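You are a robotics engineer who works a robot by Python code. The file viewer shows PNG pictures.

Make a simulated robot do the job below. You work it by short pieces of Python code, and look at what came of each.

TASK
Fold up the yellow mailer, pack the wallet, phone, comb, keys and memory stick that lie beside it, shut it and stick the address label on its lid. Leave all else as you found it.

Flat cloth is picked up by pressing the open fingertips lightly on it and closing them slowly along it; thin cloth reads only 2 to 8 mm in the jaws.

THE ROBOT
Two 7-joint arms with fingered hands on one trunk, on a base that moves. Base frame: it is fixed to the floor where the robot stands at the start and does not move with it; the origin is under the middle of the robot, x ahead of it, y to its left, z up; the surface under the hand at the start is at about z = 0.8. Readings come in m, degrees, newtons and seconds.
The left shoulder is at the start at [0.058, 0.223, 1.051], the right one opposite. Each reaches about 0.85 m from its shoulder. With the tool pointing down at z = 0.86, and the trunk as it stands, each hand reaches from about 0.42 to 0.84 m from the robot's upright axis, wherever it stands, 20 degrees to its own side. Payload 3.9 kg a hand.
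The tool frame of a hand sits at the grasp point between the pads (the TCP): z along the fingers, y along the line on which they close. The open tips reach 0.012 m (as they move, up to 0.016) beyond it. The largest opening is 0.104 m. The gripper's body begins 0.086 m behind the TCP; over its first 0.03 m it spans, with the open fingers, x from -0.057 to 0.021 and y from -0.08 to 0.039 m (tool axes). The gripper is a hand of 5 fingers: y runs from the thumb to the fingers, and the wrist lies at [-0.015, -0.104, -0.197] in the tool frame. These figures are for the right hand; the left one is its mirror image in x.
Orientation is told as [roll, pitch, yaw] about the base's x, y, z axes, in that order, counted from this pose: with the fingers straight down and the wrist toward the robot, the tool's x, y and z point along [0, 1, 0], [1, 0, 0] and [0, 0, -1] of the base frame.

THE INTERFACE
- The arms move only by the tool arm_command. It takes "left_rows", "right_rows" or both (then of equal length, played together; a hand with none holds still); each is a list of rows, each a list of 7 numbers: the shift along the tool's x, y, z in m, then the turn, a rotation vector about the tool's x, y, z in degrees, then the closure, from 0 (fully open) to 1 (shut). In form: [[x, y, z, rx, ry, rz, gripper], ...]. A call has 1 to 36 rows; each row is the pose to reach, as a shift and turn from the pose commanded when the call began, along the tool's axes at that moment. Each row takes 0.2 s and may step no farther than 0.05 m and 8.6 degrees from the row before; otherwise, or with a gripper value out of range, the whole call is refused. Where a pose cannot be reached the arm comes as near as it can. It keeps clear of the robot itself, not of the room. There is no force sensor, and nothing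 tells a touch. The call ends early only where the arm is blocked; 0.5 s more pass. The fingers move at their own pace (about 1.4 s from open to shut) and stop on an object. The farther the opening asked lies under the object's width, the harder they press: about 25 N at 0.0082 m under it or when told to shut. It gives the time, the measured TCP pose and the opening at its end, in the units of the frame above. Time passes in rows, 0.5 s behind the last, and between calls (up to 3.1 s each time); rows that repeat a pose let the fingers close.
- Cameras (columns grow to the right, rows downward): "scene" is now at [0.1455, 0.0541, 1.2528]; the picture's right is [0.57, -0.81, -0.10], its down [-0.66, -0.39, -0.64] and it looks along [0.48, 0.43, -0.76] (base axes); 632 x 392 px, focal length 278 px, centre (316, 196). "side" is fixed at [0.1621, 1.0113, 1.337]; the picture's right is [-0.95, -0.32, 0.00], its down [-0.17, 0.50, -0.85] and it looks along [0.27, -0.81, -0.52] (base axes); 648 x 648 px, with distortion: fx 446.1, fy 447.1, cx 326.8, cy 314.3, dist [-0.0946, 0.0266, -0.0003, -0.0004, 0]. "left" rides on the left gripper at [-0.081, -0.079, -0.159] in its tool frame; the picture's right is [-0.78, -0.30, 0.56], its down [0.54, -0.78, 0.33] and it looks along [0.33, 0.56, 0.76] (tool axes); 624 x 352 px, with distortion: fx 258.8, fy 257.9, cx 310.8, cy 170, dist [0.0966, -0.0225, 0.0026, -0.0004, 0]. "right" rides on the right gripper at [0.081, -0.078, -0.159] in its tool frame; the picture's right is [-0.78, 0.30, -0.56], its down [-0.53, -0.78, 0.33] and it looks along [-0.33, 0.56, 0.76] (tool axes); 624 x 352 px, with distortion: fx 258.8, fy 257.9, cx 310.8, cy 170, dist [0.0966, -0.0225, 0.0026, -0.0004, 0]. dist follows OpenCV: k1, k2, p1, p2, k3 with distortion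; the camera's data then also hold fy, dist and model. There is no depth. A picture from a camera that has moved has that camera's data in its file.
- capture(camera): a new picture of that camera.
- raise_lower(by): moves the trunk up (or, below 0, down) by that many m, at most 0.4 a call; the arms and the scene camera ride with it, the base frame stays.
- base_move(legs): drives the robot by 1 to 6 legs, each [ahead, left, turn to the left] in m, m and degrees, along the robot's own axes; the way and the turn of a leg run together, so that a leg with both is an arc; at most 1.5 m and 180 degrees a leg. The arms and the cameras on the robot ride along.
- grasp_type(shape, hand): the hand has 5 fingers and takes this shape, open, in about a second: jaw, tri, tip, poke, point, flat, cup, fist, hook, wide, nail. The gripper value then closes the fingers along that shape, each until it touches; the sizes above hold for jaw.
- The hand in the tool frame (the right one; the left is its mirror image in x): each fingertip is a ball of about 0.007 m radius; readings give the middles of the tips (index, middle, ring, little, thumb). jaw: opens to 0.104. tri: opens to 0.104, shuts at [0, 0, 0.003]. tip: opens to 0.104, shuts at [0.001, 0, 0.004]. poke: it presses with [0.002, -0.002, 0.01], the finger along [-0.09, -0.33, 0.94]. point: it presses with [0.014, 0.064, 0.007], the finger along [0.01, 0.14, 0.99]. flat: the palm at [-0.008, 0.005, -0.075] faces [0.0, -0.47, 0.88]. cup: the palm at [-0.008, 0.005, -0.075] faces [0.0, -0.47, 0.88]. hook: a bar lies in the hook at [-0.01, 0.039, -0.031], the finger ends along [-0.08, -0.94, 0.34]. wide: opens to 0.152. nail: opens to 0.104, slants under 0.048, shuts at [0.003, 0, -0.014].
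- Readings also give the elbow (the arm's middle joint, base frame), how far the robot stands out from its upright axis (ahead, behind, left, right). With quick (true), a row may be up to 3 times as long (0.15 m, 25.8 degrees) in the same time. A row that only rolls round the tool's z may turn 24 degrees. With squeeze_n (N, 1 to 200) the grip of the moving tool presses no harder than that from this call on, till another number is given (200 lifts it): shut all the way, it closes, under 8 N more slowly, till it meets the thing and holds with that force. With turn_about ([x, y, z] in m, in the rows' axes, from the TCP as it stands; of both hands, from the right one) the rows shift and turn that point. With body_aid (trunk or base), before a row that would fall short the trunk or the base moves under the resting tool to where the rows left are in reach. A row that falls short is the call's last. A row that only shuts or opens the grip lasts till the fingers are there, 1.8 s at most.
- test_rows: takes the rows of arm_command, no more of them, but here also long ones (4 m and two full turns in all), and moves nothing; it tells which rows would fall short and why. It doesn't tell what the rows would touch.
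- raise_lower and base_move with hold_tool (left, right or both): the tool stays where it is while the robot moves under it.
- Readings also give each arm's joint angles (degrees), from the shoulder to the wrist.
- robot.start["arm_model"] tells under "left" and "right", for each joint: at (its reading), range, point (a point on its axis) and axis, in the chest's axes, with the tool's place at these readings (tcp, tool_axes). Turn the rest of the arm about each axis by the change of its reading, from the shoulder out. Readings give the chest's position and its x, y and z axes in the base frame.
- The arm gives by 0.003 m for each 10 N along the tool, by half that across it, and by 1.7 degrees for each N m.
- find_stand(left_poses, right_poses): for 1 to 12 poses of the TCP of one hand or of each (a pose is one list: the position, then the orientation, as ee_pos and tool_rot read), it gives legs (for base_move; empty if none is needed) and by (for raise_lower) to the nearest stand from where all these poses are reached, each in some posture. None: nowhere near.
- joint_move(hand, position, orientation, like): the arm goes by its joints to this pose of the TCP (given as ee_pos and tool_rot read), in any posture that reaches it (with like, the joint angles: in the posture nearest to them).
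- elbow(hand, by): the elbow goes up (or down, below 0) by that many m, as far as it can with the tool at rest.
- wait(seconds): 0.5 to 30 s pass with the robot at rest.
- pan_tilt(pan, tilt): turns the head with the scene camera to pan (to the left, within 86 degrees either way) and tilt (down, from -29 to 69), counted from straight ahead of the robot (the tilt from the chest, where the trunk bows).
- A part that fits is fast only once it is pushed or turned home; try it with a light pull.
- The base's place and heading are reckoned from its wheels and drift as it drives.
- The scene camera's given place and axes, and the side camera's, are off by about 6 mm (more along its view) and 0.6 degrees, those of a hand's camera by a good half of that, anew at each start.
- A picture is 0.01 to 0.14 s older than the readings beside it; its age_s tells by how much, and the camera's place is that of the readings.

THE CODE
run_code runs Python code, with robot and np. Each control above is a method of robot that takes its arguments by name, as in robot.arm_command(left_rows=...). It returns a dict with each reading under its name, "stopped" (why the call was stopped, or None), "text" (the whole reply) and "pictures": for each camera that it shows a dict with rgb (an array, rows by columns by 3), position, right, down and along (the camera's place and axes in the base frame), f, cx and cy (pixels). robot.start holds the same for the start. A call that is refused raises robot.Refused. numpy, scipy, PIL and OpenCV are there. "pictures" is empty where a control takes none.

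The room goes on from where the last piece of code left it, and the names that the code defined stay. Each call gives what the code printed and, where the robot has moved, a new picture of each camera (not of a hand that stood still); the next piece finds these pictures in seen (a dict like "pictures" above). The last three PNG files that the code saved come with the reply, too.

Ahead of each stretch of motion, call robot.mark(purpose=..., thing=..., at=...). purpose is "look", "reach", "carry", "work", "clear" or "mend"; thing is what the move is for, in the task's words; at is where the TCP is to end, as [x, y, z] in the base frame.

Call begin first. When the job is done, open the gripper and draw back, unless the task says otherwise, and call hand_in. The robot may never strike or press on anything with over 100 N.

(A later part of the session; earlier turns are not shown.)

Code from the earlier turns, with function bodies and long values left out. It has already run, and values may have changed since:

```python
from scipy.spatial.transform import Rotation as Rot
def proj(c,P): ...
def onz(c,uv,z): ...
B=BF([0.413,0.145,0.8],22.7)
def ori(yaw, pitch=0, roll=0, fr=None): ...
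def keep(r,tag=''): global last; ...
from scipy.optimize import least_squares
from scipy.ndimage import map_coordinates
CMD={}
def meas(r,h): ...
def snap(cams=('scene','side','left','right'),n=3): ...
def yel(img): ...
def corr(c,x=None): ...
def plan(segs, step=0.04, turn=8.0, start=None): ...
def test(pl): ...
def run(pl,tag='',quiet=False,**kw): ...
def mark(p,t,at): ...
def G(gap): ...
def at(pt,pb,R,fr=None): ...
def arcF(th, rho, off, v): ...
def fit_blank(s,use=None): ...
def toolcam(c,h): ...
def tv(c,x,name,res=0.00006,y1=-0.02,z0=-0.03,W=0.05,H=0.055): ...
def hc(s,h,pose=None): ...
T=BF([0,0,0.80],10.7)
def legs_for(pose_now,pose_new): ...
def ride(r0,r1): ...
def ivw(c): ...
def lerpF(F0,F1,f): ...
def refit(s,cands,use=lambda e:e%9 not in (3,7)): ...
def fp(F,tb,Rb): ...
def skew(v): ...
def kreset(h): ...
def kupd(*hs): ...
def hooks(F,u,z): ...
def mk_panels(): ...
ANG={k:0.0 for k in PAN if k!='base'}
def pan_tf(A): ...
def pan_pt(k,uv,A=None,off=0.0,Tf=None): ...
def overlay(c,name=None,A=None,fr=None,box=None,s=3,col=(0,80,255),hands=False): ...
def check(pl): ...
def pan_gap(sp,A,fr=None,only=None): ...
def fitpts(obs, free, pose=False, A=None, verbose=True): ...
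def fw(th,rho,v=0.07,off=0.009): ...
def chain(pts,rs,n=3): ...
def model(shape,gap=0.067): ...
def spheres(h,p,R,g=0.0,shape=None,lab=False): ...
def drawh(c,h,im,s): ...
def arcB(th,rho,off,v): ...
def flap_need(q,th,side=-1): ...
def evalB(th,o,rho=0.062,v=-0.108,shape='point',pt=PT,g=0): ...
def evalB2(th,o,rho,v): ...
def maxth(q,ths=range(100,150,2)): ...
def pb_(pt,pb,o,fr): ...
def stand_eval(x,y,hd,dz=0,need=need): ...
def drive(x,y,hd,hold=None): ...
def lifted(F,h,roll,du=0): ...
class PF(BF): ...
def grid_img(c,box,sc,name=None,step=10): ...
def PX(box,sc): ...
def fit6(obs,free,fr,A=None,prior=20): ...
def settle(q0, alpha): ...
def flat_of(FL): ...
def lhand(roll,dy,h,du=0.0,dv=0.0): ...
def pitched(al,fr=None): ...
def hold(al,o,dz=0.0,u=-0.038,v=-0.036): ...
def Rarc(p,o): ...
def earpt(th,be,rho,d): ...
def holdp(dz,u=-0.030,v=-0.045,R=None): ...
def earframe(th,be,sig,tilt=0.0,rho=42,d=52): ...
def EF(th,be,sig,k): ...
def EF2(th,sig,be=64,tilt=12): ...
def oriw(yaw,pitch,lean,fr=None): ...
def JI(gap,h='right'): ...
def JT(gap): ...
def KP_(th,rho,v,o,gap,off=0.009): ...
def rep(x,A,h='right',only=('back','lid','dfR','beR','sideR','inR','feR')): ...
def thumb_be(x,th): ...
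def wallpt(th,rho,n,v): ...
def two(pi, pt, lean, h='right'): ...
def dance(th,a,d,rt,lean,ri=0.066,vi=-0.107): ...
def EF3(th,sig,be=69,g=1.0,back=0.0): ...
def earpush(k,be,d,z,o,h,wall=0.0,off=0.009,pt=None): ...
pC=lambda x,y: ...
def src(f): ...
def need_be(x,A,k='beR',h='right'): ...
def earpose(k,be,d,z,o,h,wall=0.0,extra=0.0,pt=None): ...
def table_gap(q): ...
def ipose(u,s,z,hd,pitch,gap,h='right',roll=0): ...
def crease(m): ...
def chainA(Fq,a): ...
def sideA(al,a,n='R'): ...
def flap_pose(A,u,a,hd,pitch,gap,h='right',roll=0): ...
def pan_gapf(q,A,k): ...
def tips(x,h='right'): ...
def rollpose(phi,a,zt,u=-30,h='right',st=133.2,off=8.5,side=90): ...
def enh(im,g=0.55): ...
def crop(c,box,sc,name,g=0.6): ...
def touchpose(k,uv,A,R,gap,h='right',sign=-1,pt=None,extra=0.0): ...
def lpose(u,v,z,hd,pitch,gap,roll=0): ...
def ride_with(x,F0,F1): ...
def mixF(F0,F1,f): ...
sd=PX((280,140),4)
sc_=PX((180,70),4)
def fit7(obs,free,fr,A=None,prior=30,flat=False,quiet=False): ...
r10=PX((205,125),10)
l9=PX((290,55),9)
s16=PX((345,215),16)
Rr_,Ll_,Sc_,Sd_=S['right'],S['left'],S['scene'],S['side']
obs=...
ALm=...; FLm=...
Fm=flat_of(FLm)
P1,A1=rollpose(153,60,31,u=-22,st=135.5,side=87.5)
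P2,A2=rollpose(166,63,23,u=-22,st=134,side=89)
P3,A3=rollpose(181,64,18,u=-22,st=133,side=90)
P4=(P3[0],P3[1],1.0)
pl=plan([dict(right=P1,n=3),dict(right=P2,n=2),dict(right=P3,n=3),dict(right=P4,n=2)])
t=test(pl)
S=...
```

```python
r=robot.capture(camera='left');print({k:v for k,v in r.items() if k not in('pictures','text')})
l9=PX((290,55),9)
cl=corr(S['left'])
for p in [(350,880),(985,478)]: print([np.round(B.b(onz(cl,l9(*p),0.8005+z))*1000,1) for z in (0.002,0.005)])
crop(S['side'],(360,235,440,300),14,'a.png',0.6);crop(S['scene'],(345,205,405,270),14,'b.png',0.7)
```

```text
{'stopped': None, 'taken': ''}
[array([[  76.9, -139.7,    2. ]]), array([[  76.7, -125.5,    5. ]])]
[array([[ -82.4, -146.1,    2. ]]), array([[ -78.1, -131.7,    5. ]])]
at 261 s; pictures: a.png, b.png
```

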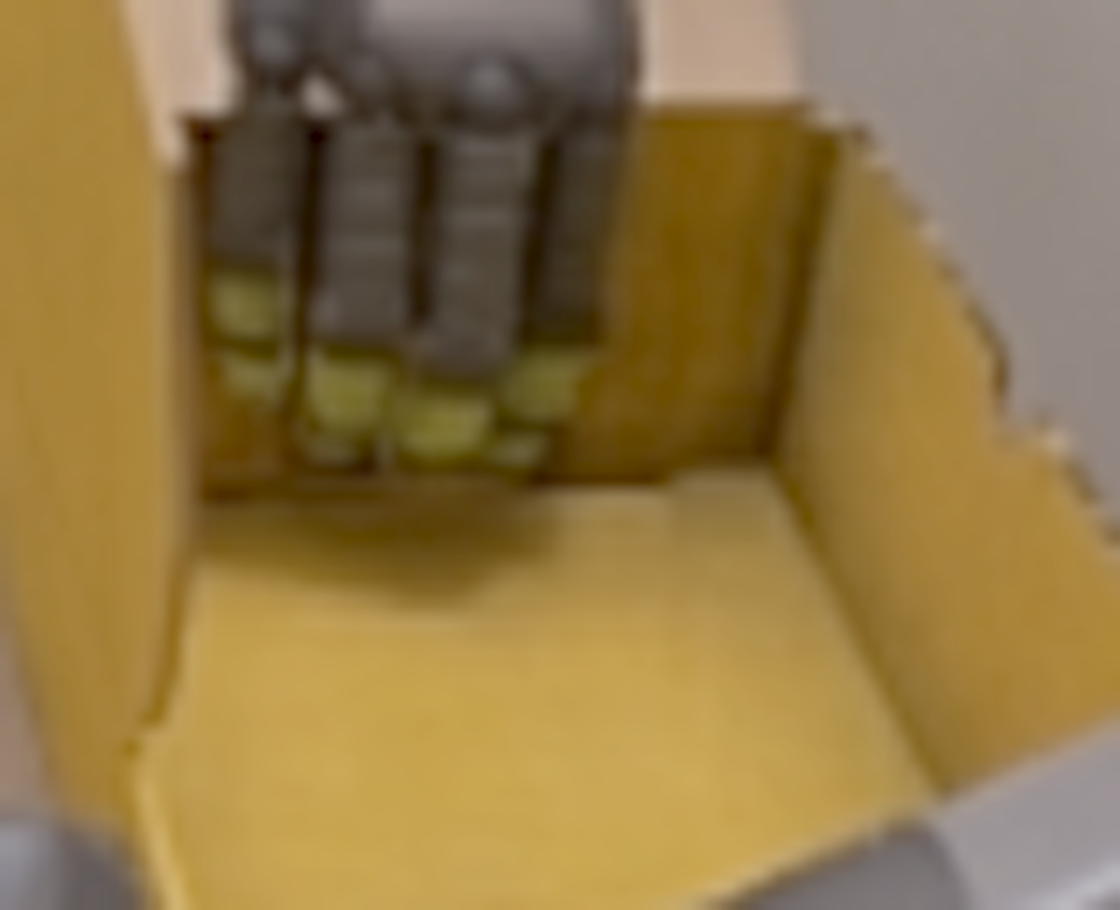

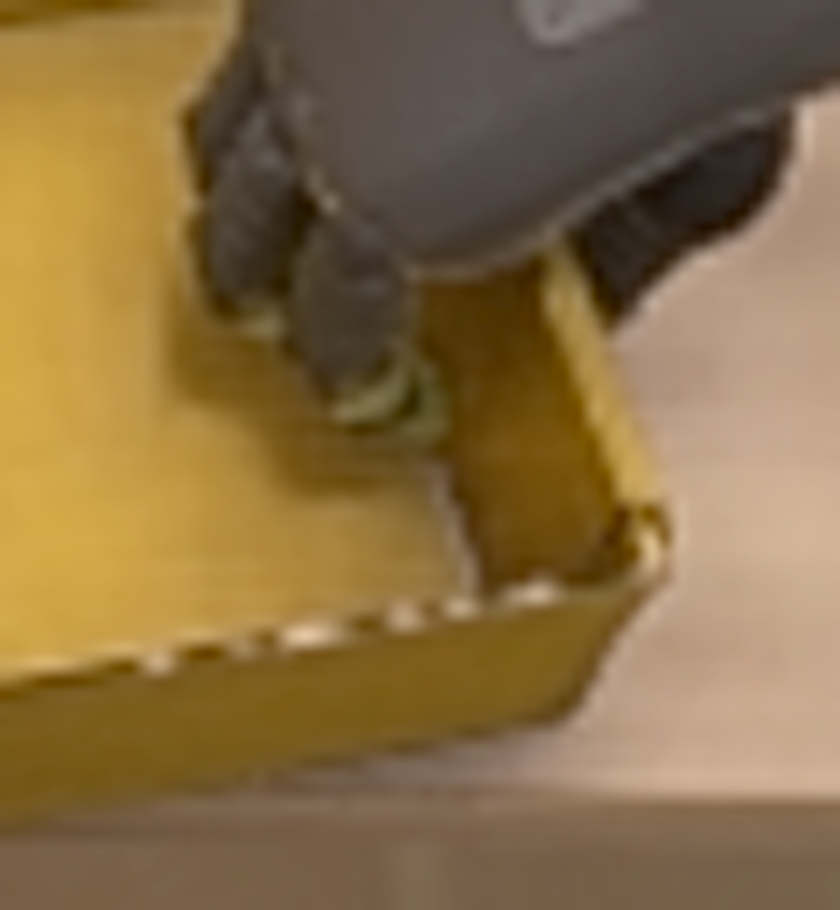

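```python
xd=(CMD['right'][0]+[0,0,-0.005],CMD['right'][1],1.0)
mark('work','right inner side flap',xd[0]);run(plan([dict(right=xd,n=2)]));print(last['right_fingertips'])
S=snap(cams=('scene','right'),n=3);crop(S['right'],(205,125,365,255),7,'a.png',0.7);crop(S['scene'],(345,205,405,270),14,'b.png',0.7)
```

```text
t 261.9 rows 2
  left box [108.9 198.5  34.4] err mm [-1.2  3.4  1.1] rot err 1.0 gap 0.0001 q [50.7, 14.6, -43.4, 18.4, 120.8, -95.7, -112.4]
  right box [ -14.5 -120.5   20. ] err mm [1.6 0.4 6. ] rot err 0.3 gap 0.0097 q [80.7, 53.4, -119.4, 98.0, 115.3, -34.9, -71.6]
[[0.006, 0.0109, 0.0027], [-0.0119, 0.0112, 0.0032], [-0.0281, 0.011, -0.0006], [-0.0425, 0.0092, -0.0118], [-0.0007, -0.0082, 0.0005]]
at 266 s; pictures: scene, side, a.png, b.png
```

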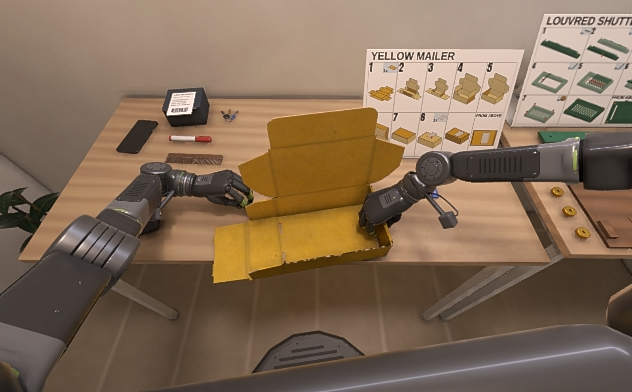

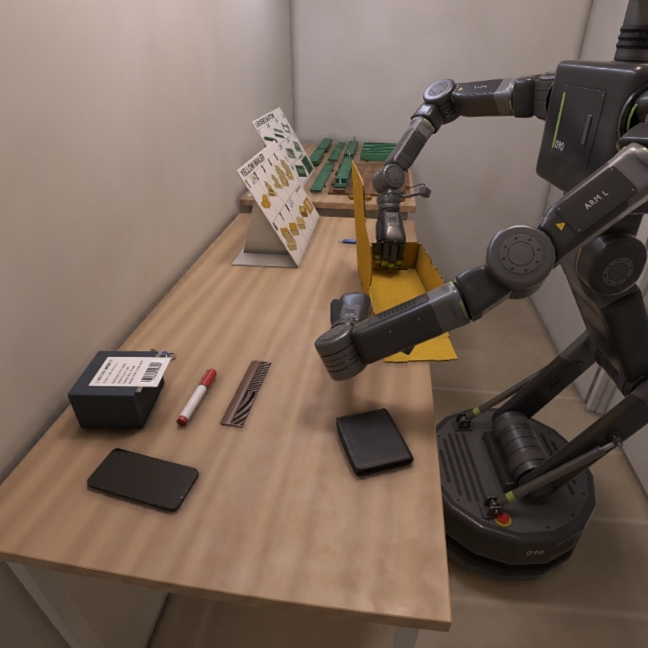

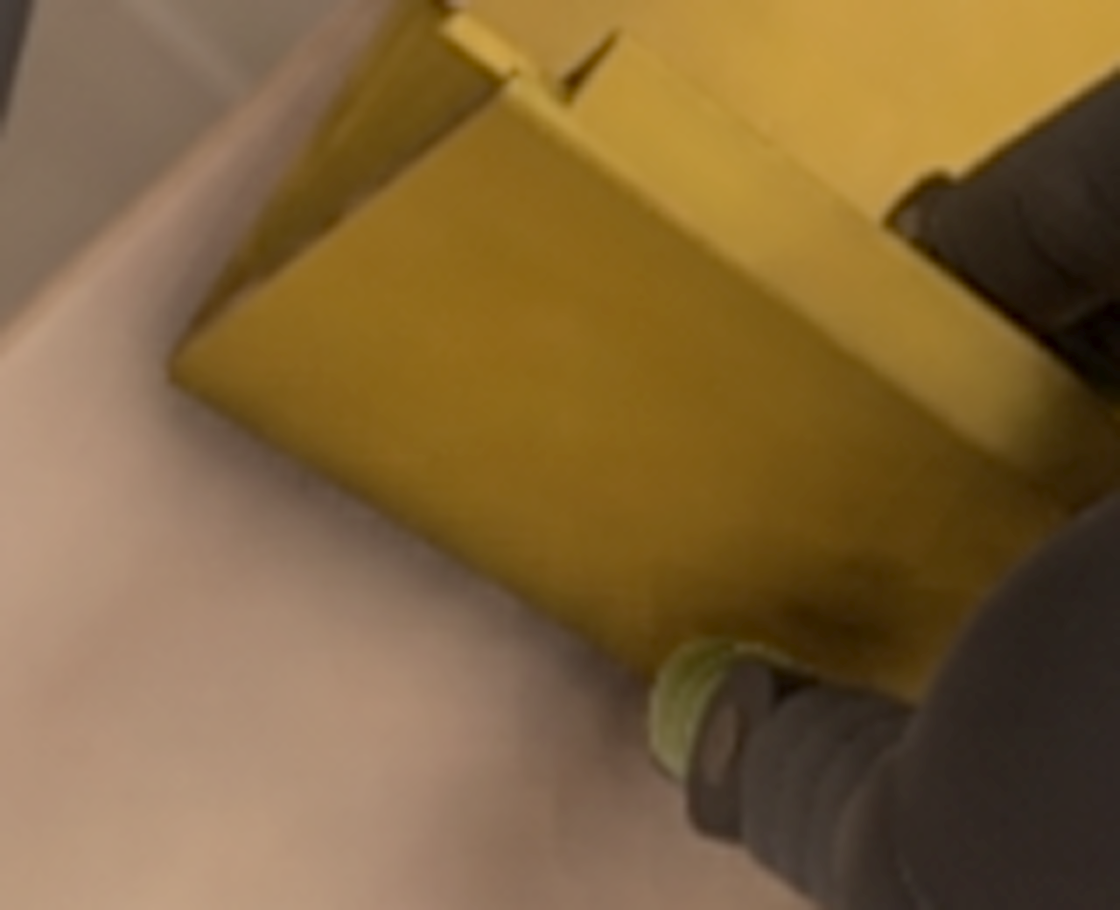

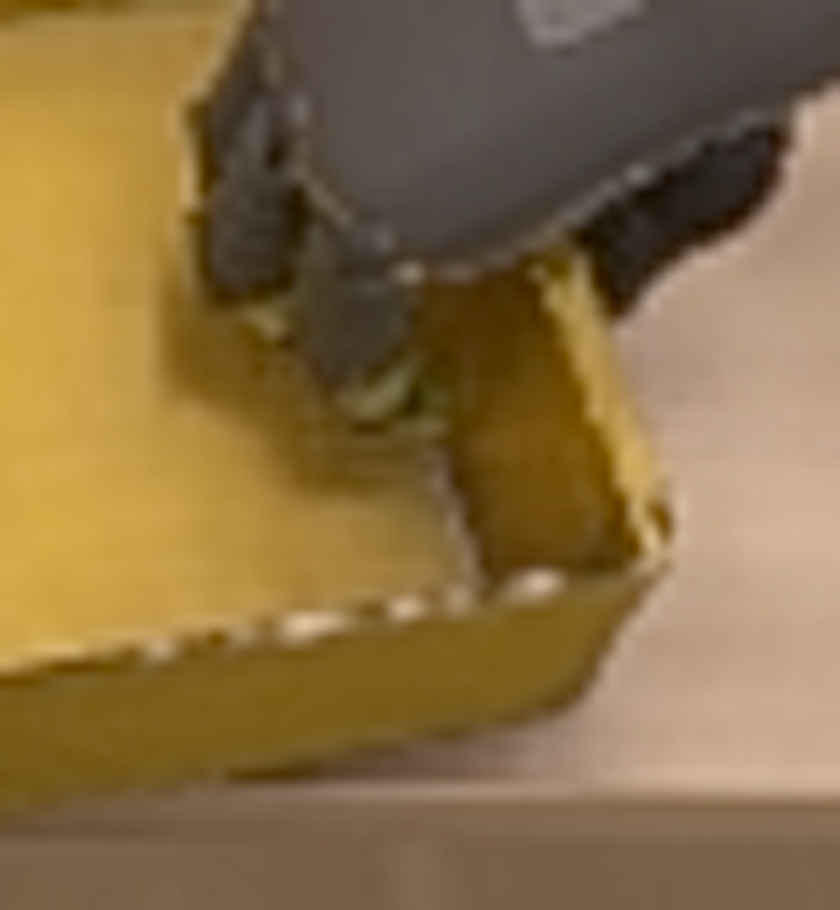

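```python
xo=(CMD['right'][0]+[0,0,0.005],CMD['right'][1],G(0.034))
xo1=(CMD['right'][0]+[0,0,0.005],CMD['right'][1],G(0.006))
mark('reach','floor of the mailer (to hold it)',xo[0]);run(plan([dict(right=xo1,n=1),dict(right=xo,n=3)]))
S=snap(cams=('scene','right','left'),n=2);crop(S['right'],(205,125,365,255),7,'a.png',0.7);crop(S['scene'],(345,205,405,270),14,'b.png',0.7);crop(S['left'],(290,55,420,170),9,'c.png',0.6)
```

```text
t 268.3 rows 4
  left box [109.1 197.8  33.6] err mm [-1.1  2.8  0.3] rot err 1.0 gap 0.0001 q [50.6, 14.7, -43.4, 18.7, 120.8, -95.7, -112.2]
  right box [ -15.8 -122.2   20.7] err mm [ 0.2 -1.3  1.7] rot err 0.2 gap 0.0354 q [80.9, 53.7, -119.6, 98.4, 114.9, -34.9, -71.2]
at 272 s; pictures: scene, right, side, a.png, b.png, c.png
```

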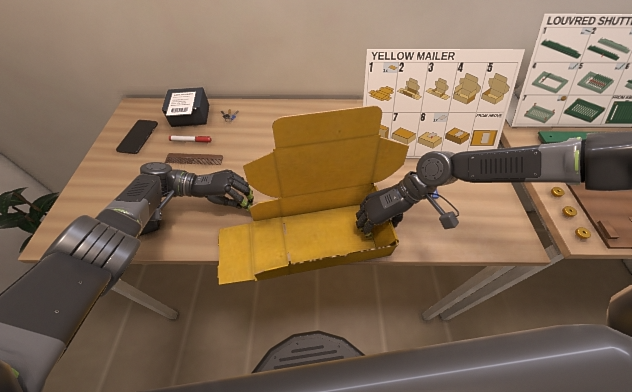

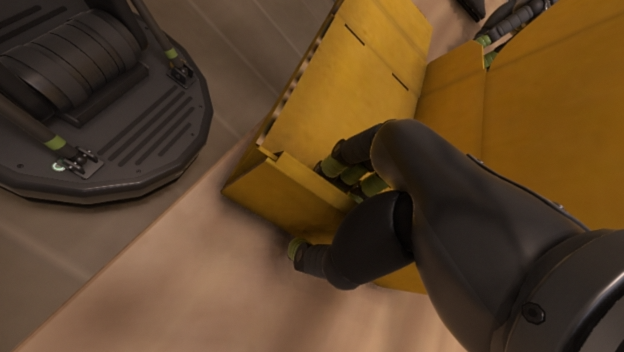

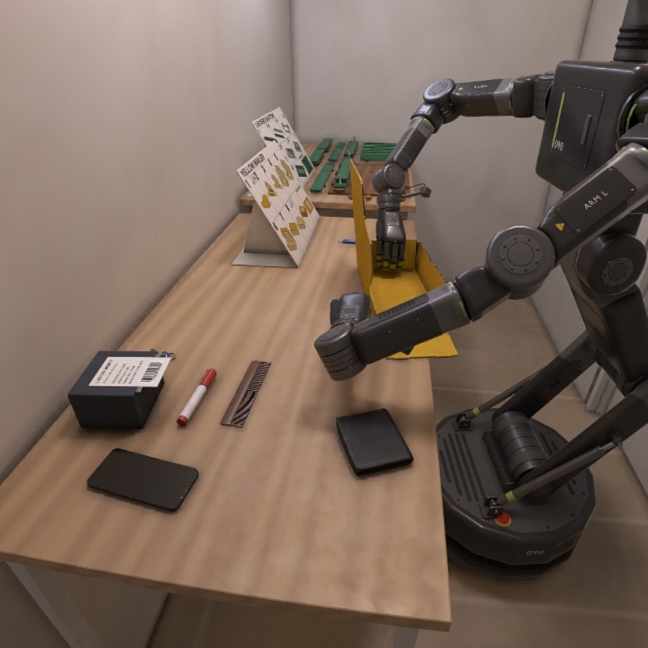

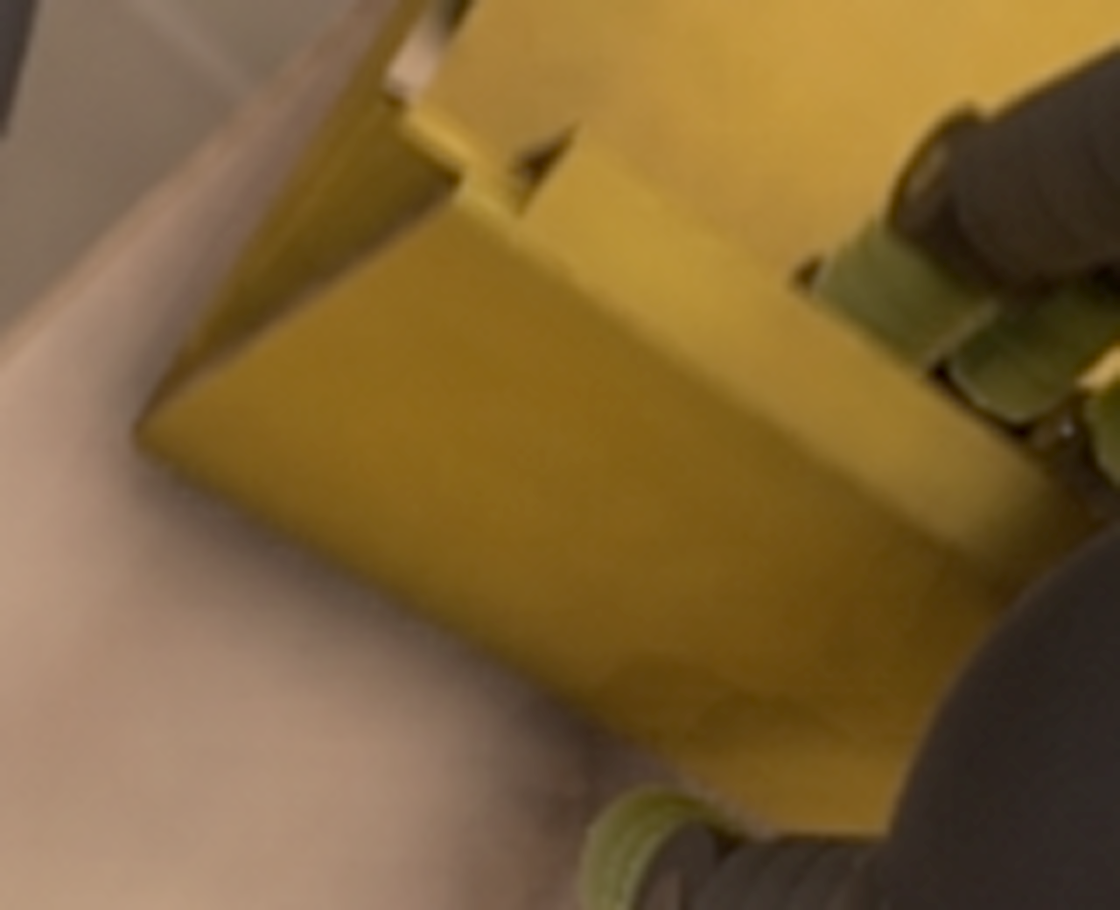

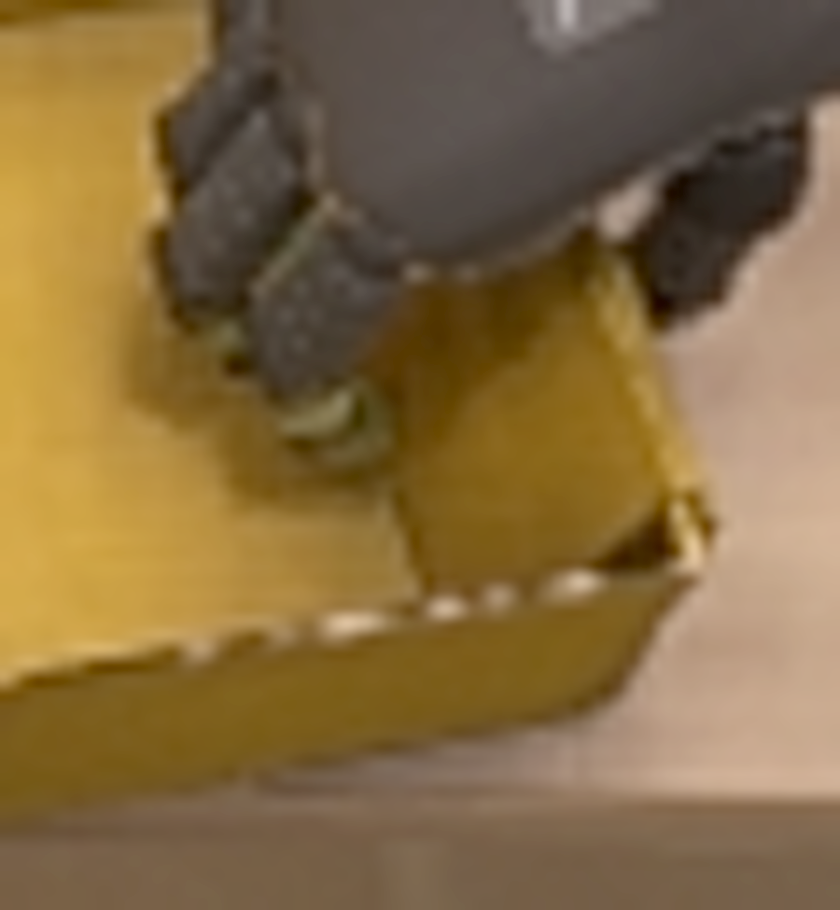

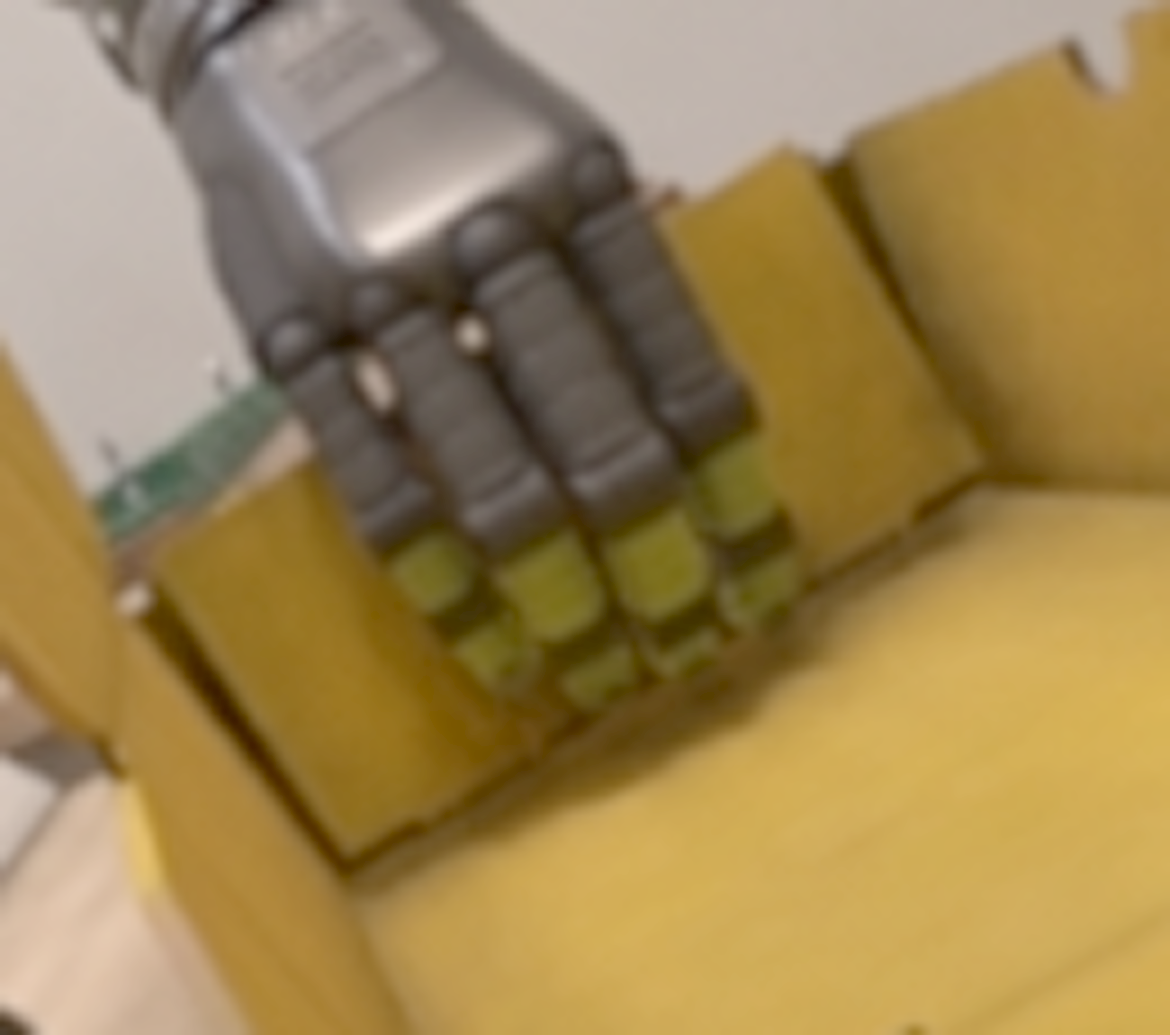

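```python
S=snap(n=4);cl=corr(S['left'])
crop(S['left'],(440,250,624,352),7,'a.png',0.7);crop(S['left'],(350,110,500,200),8,'b.png',0.7);crop(S['right'],(330,10,450,110),10,'c.png',0.8)
print(B.b(cl['position'])*1000)
```

```text
[ 69.7344 365.9432 109.0413]
at 282 s; pictures: a.png, b.png, c.png
```

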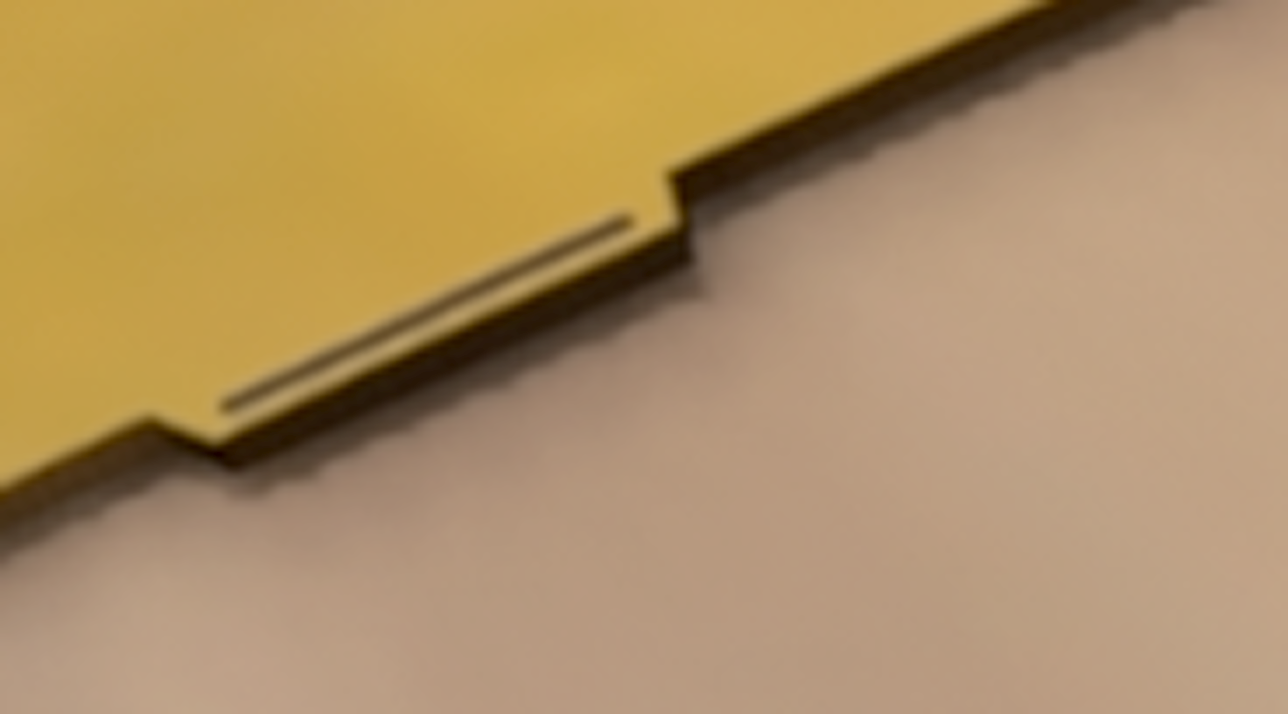

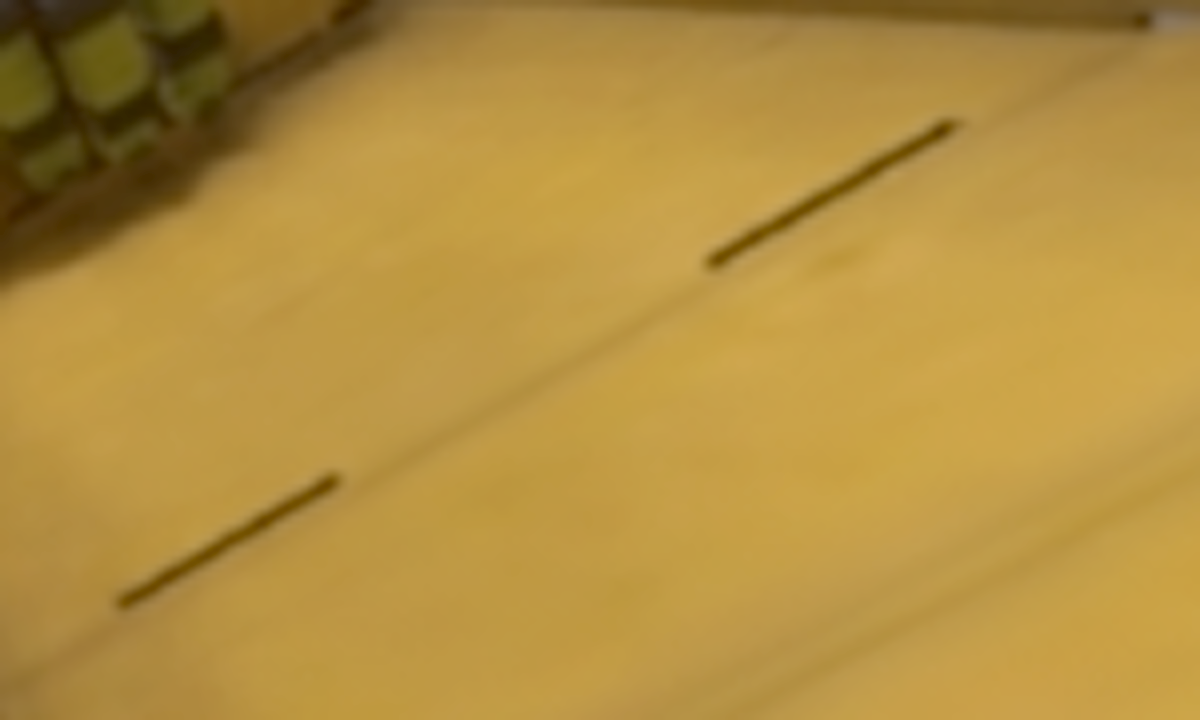

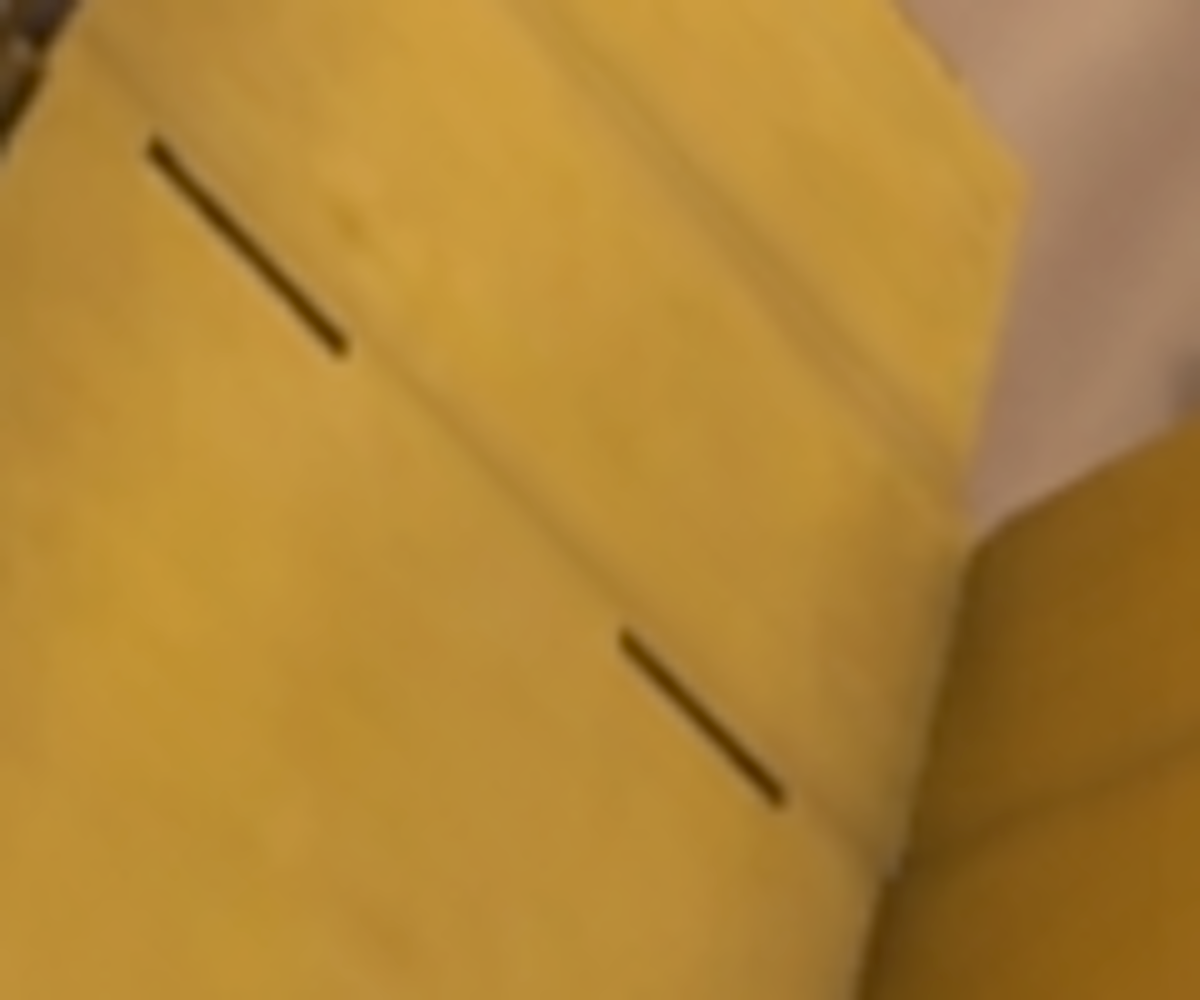

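```python
a7=PX((440,250),7);b8=PX((350,110),8);c10=PX((330,10),10);cr=corr(S['right'])
def bz(c,px,z=0.002): return np.round(B.b(onz(c,px,0.8005+z))[0]*1000,1)
for nm,p in [('edge R',(1040,0)),('inner corner R',(668,173)),('tab corner R',(680,222)),('tab corner L',(215,443)),('inner corner L',(150,417)),('edge L',(0,490)),('cap L',(222,408)),('cap R',(632,218)),('bottom tab R',(690,258)),('bottom tab L',(235,468))]: print(nm,bz(cl,a7(*p),0.002),bz(cl,a7(*p),0.0))
for nm,p in [('slot b1',(120,606)),('slot b2',(338,478)),('slot f1',(710,266)),('slot f2',(955,122)),('crease',(520,388)),('crease',(40,665)),('crease',(1090,55)),('c2',(900,565)),('c3',(900,620))]: print(nm,bz(cl,b8(*p)))
for nm,p in [('slot f2',(152,142)),('slot f1',(345,353)),('slot b2',(623,635)),('slot b1',(783,803)),('crease',(490,460)),('crease',(850,838)),('c2',(700,215)),('c3',(720,200))]: print(nm,bz(cr,c10(*p)))
```

```text
edge R [  6.6 272.    2. ] [  5.4 270.2   0. ]
inner corner R [ 27.6 272.1   2. ] [ 26.8 270.4   0. ]
tab corner R [ 29.5 274.9   2. ] [ 28.8 273.2   0. ]
tab corner L [ 57.4 275.1   2. ] [ 57.2 273.4   0. ]
inner corner L [ 59.5 272.1   2. ] [ 59.3 270.3   0. ]
edge L [ 69.3 272.1   2. ] [ 69.3 270.3   0. ]
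cap L [ 55.8 273.5   2. ] [ 55.5 271.8   0. ]
cap R [ 31.1 273.6   2. ] [ 30.3 271.9   0. ]
bottom tab R [ 30.9 277.    2. ] [ 30.1 275.3   0. ]
bottom tab L [ 57.4 276.9   2. ] [ 57.2 275.2   0. ]
slot b1 [ 60.1 102.7   2. ]
slot b2 [ 27.3 102.5   2. ]
slot f1 [-24.9 103.5   2. ]
slot f2 [-57.8 102.5   2. ]
crease [  3.1 107.    2. ]
crease [ 73.2 106.2   2. ]
crease [-72.9 105.3   2. ]
c2 [  2.6 186.1   2. ]
c3 [  7.5 193.8   2. ]
slot f2 [-56.1 114.    2. ]
slot f1 [-23.  112.9   2. ]
slot b2 [ 28.2 113.7   2. ]
slot b1 [ 60.6 112.9   2. ]
crease [  0.9 119.4   2. ]
crease [ 73.2 118.1   2. ]
c2 [ 18.5 196.5   2. ]
c3 [ 20.8 203.4   2. ]
at 282 s; pictures: none, as the robot has not moved
```

```python
def edge_line(img,p0,p1,w=3.0,n=24,ch=None):
    # subpixel edge between two approx points; returns point & direction
    g=img.astype(float);g=g[...,2] if ch is None else g@np.array(ch)
    p0=np.array(p0,float);p1=np.array(p1,float);d=(p1-p0)/np.linalg.norm(p1-p0);nn=np.array([-d[1],d[0]]);ts=np.linspace(-w,w,61);P=[]
    for f in np.linspace(0,1,n):
        c=p0+(p1-p0)*f;q=c[None]+ts[:,None]*nn;v=map_coordinates(g,[q[:,1],q[:,0]],order=3);gr=np.abs(np.gradient(v));k=gr>0.5*gr.max();i=np.argmax(gr)
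        m=k&(np.abs(np.arange(61)-i)<14);P.append(c+nn*np.sum(ts[m]*gr[m])/np.sum(gr[m]))
    P=np.array(P);c=P.mean(0);dd=np.linalg.svd(P-c)[2][0];return c,dd,np.std((P-c)@np.array([-dd[1],dd[0]]))
l9=PX((290,55),9)
def fold_h(c,sh=(0,0)):
    sh=np.array(sh)/9;im=c['rgb'];cc=corr(c)
    e1=edge_line(im,np.array(l9(690,205))+sh,np.array(l9(770,158))+sh);e2=edge_line(im,np.array(l9(875,130))+sh,np.array(l9(1040,55))+sh)
    def hit(px,ax,val):
        o=B.b(cc['position']);q=B.b(onz(cc,px,0.9))[0];d=q-o;t=(val-o[ax])/d[ax];return np.round((o+t*d)*1000,2)
    return hit(e1[0],1,-0.117),hit(e2[0]-e2[1]*np.sign(e2[1][0])*9,0,-0.0855),round(e1[2],2),round(e2[2],2)
r7=PX((205,125),7);s14=PX((345,205),14);c10=PX((330,10),10)
Rr_,Ll_,Sc_,Sd_=S['right'],S['left'],S['scene'],S['side']
obs=[(Rr_,'sideR',(-79.5,-124),r7(135,435),-1),(Rr_,'sideR',(-79.5,-202.5),r7(467,188),0),(Rr_,'stripR',(-75.5,-209),r7(577,130),-1),(Rr_,'front',(-156,-122.5),r7(405,85)),(Rr_,'base',(79,124),c10(890,878),1),(Rr_,'inL',(72.7,286),c10(1028,175),1),
(Sc_,'sideR',(-79.5,-124),s14(603,708),-1),(Sc_,'inL',(-72.7,286),(218,284),1),(Sd_,'inL',(-72.7,286),(457,355)),(Sc_,'lid',(309,113),(274,149.5)),(Sc_,'lid',(309,-113),(381,134))]
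FLn,ALn=fit7(obs,['front','back','sideR'],PF(B.c,B.R),A=dict(ANG,sideR=88,stripR=81,inR=82),flat=True)
Fn=flat_of(FLn);B.set(Fn.c,Fn.yaw);print(B.b(meas(last,'right')[0])*1000)
H163=fold_h(S['left']);print(H163)
overlay(S['scene'],'b.png',A=ALn,box=(180,70,460,310),s=4)
```

```text
T [326.9313 -48.4635   0.5708] rpy [-0.1  0.1 21.8] {'front': '85.0±0.7', 'back': '84.6±0.8', 'sideR': '89.2±0.8'} res [0.6 0.8 1.1 3.2 0.9 0.5 0.5 2.1 1.8 3.4 4.9]
[ -17.1522 -118.7965   20.7   ]
(array([ -58.25, -117.  ,   86.1 ]), array([ -85.5 , -109.03,   79.86]), np.float64(0.43), np.float64(0.08))
at 282 s; pictures: b.png
```

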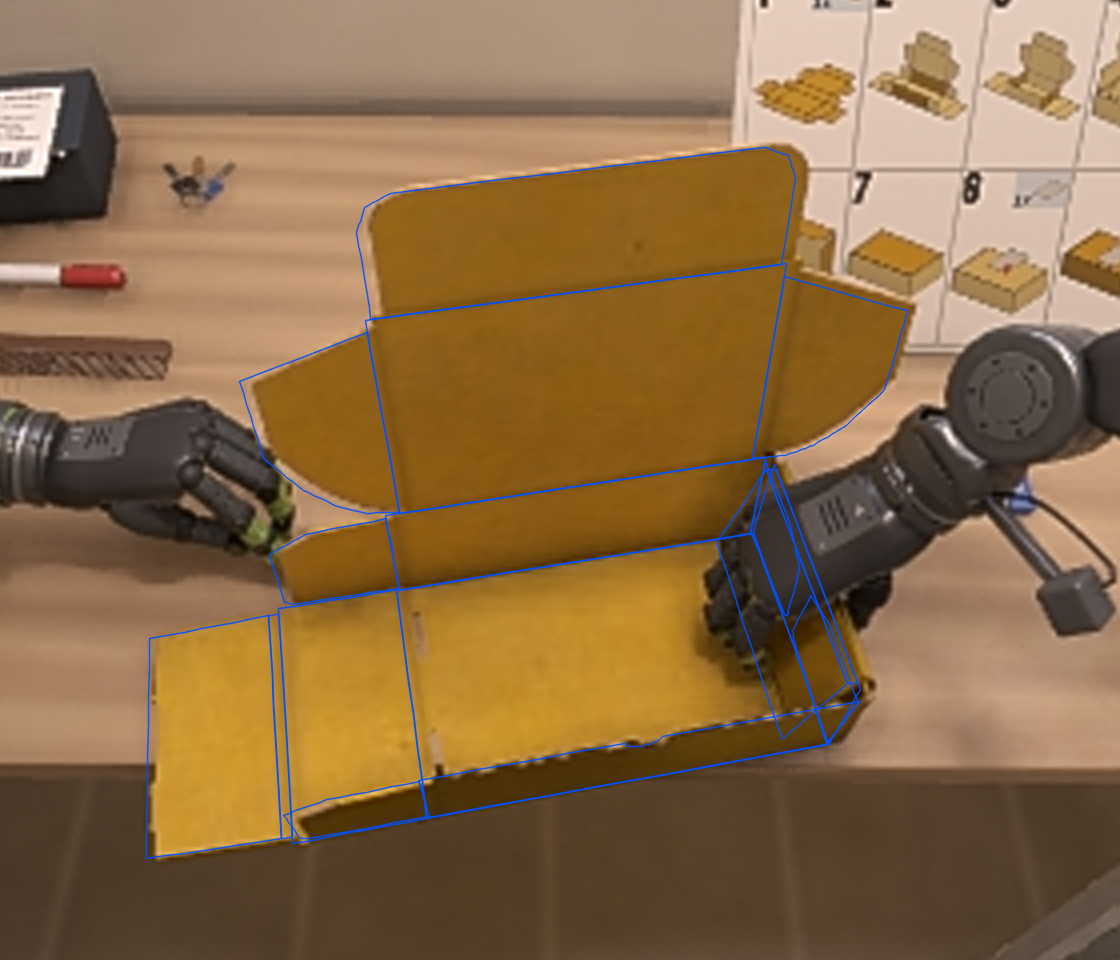

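```python
HIST={'163':S}
B.set(B.w([0,-0.004,0]),B.yaw)
pc=B.w([-0.016,-0.1205,0.0205])
Q1=(B.w([-0.016,-0.116,0.022]),ori(90,14,0),G(0.024));Q2=(pc,ori(90,14,0),1.0);Q3=(pc+[0,0,-0.001],ori(90,-9,0),1.0)
for x in (Q1,Q2,Q3): print(*tips(x),rep(x,dict(ANG,sideR=90,stripR=90,inR=90),only=('sideR','stripR','inR','front','dfR','lid','base')))
pl=plan([dict(right=Q1,n=3),dict(right=Q2,n=3),dict(right=Q2,n=2),dict(right=Q3,n=5)]);t=test(pl)
if 'short' not in t['text']:
    mark('mend','right inner side flap',pc);run(plan([dict(right=Q1,n=3),dict(right=Q2,n=3),dict(right=Q2,n=2)]));print(last['right_fingertips'])
    S=snap(n=4);HIST['p14']=S;crop(S['right'],(205,95,365,255),6,'a.png',0.7);crop(S['scene'],(345,205,405,270),14,'b.png',0.7);crop(S['left'],(290,55,420,170),9,'c.png',0.6)
```

```text
[-22. -97.  24.] [ -16. -135.   15.] low 7 thumb | base 9th front 51in lid 47fi dfR 41pa sideR 2th stripR 8fi inR 8fi
[ -22. -113.   19.] [ -16. -128.   17.] low 8 thumb | base 7th front 50in lid 47fi dfR 41pa sideR -5th stripR 0fi inR -8fi
[ -22. -114.   15.] [ -16. -129.   19.] low 7 fing | base 5fi front 50in lid 46fi dfR 38wr sideR -5th stripR 0th inR -5fi
TEST 13 every row is in reach
right fingertips at the last pose, as now bent (base frame): [[0.348, -0.09, 0.813], [0.363, -0.083, 0.813], [0.379, -0.076, 0.817], [0.391, -0.067, 0.828], [0.371, -0.132, 0.822]]
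t 285.8 rows 8
  left box [105.9 205.7  33.7] err mm [-0.9  2.5  0.4] rot err 1.2 gap 0.0001 q [50.5, 14.9, -43.3, 19.2, 120.8, -95.5, -111.9]
  right box [ -18.4 -120.6   22.6] err mm [-2.4 -0.1  2.1] rot err 0.5 gap 0.0136 q [65.5, 58.2, -103.3, 87.1, 142.5, -46.5, -103.2]
[[0.005, 0.0121, 0.003], [-0.0113, 0.0123, 0.0026], [-0.0284, 0.0124, 0.001], [-0.0418, 0.0178, -0.0133], [0.0013, -0.006, 0.0004]]
at 295 s; pictures: scene, right, side, a.png, b.png, c.png
```

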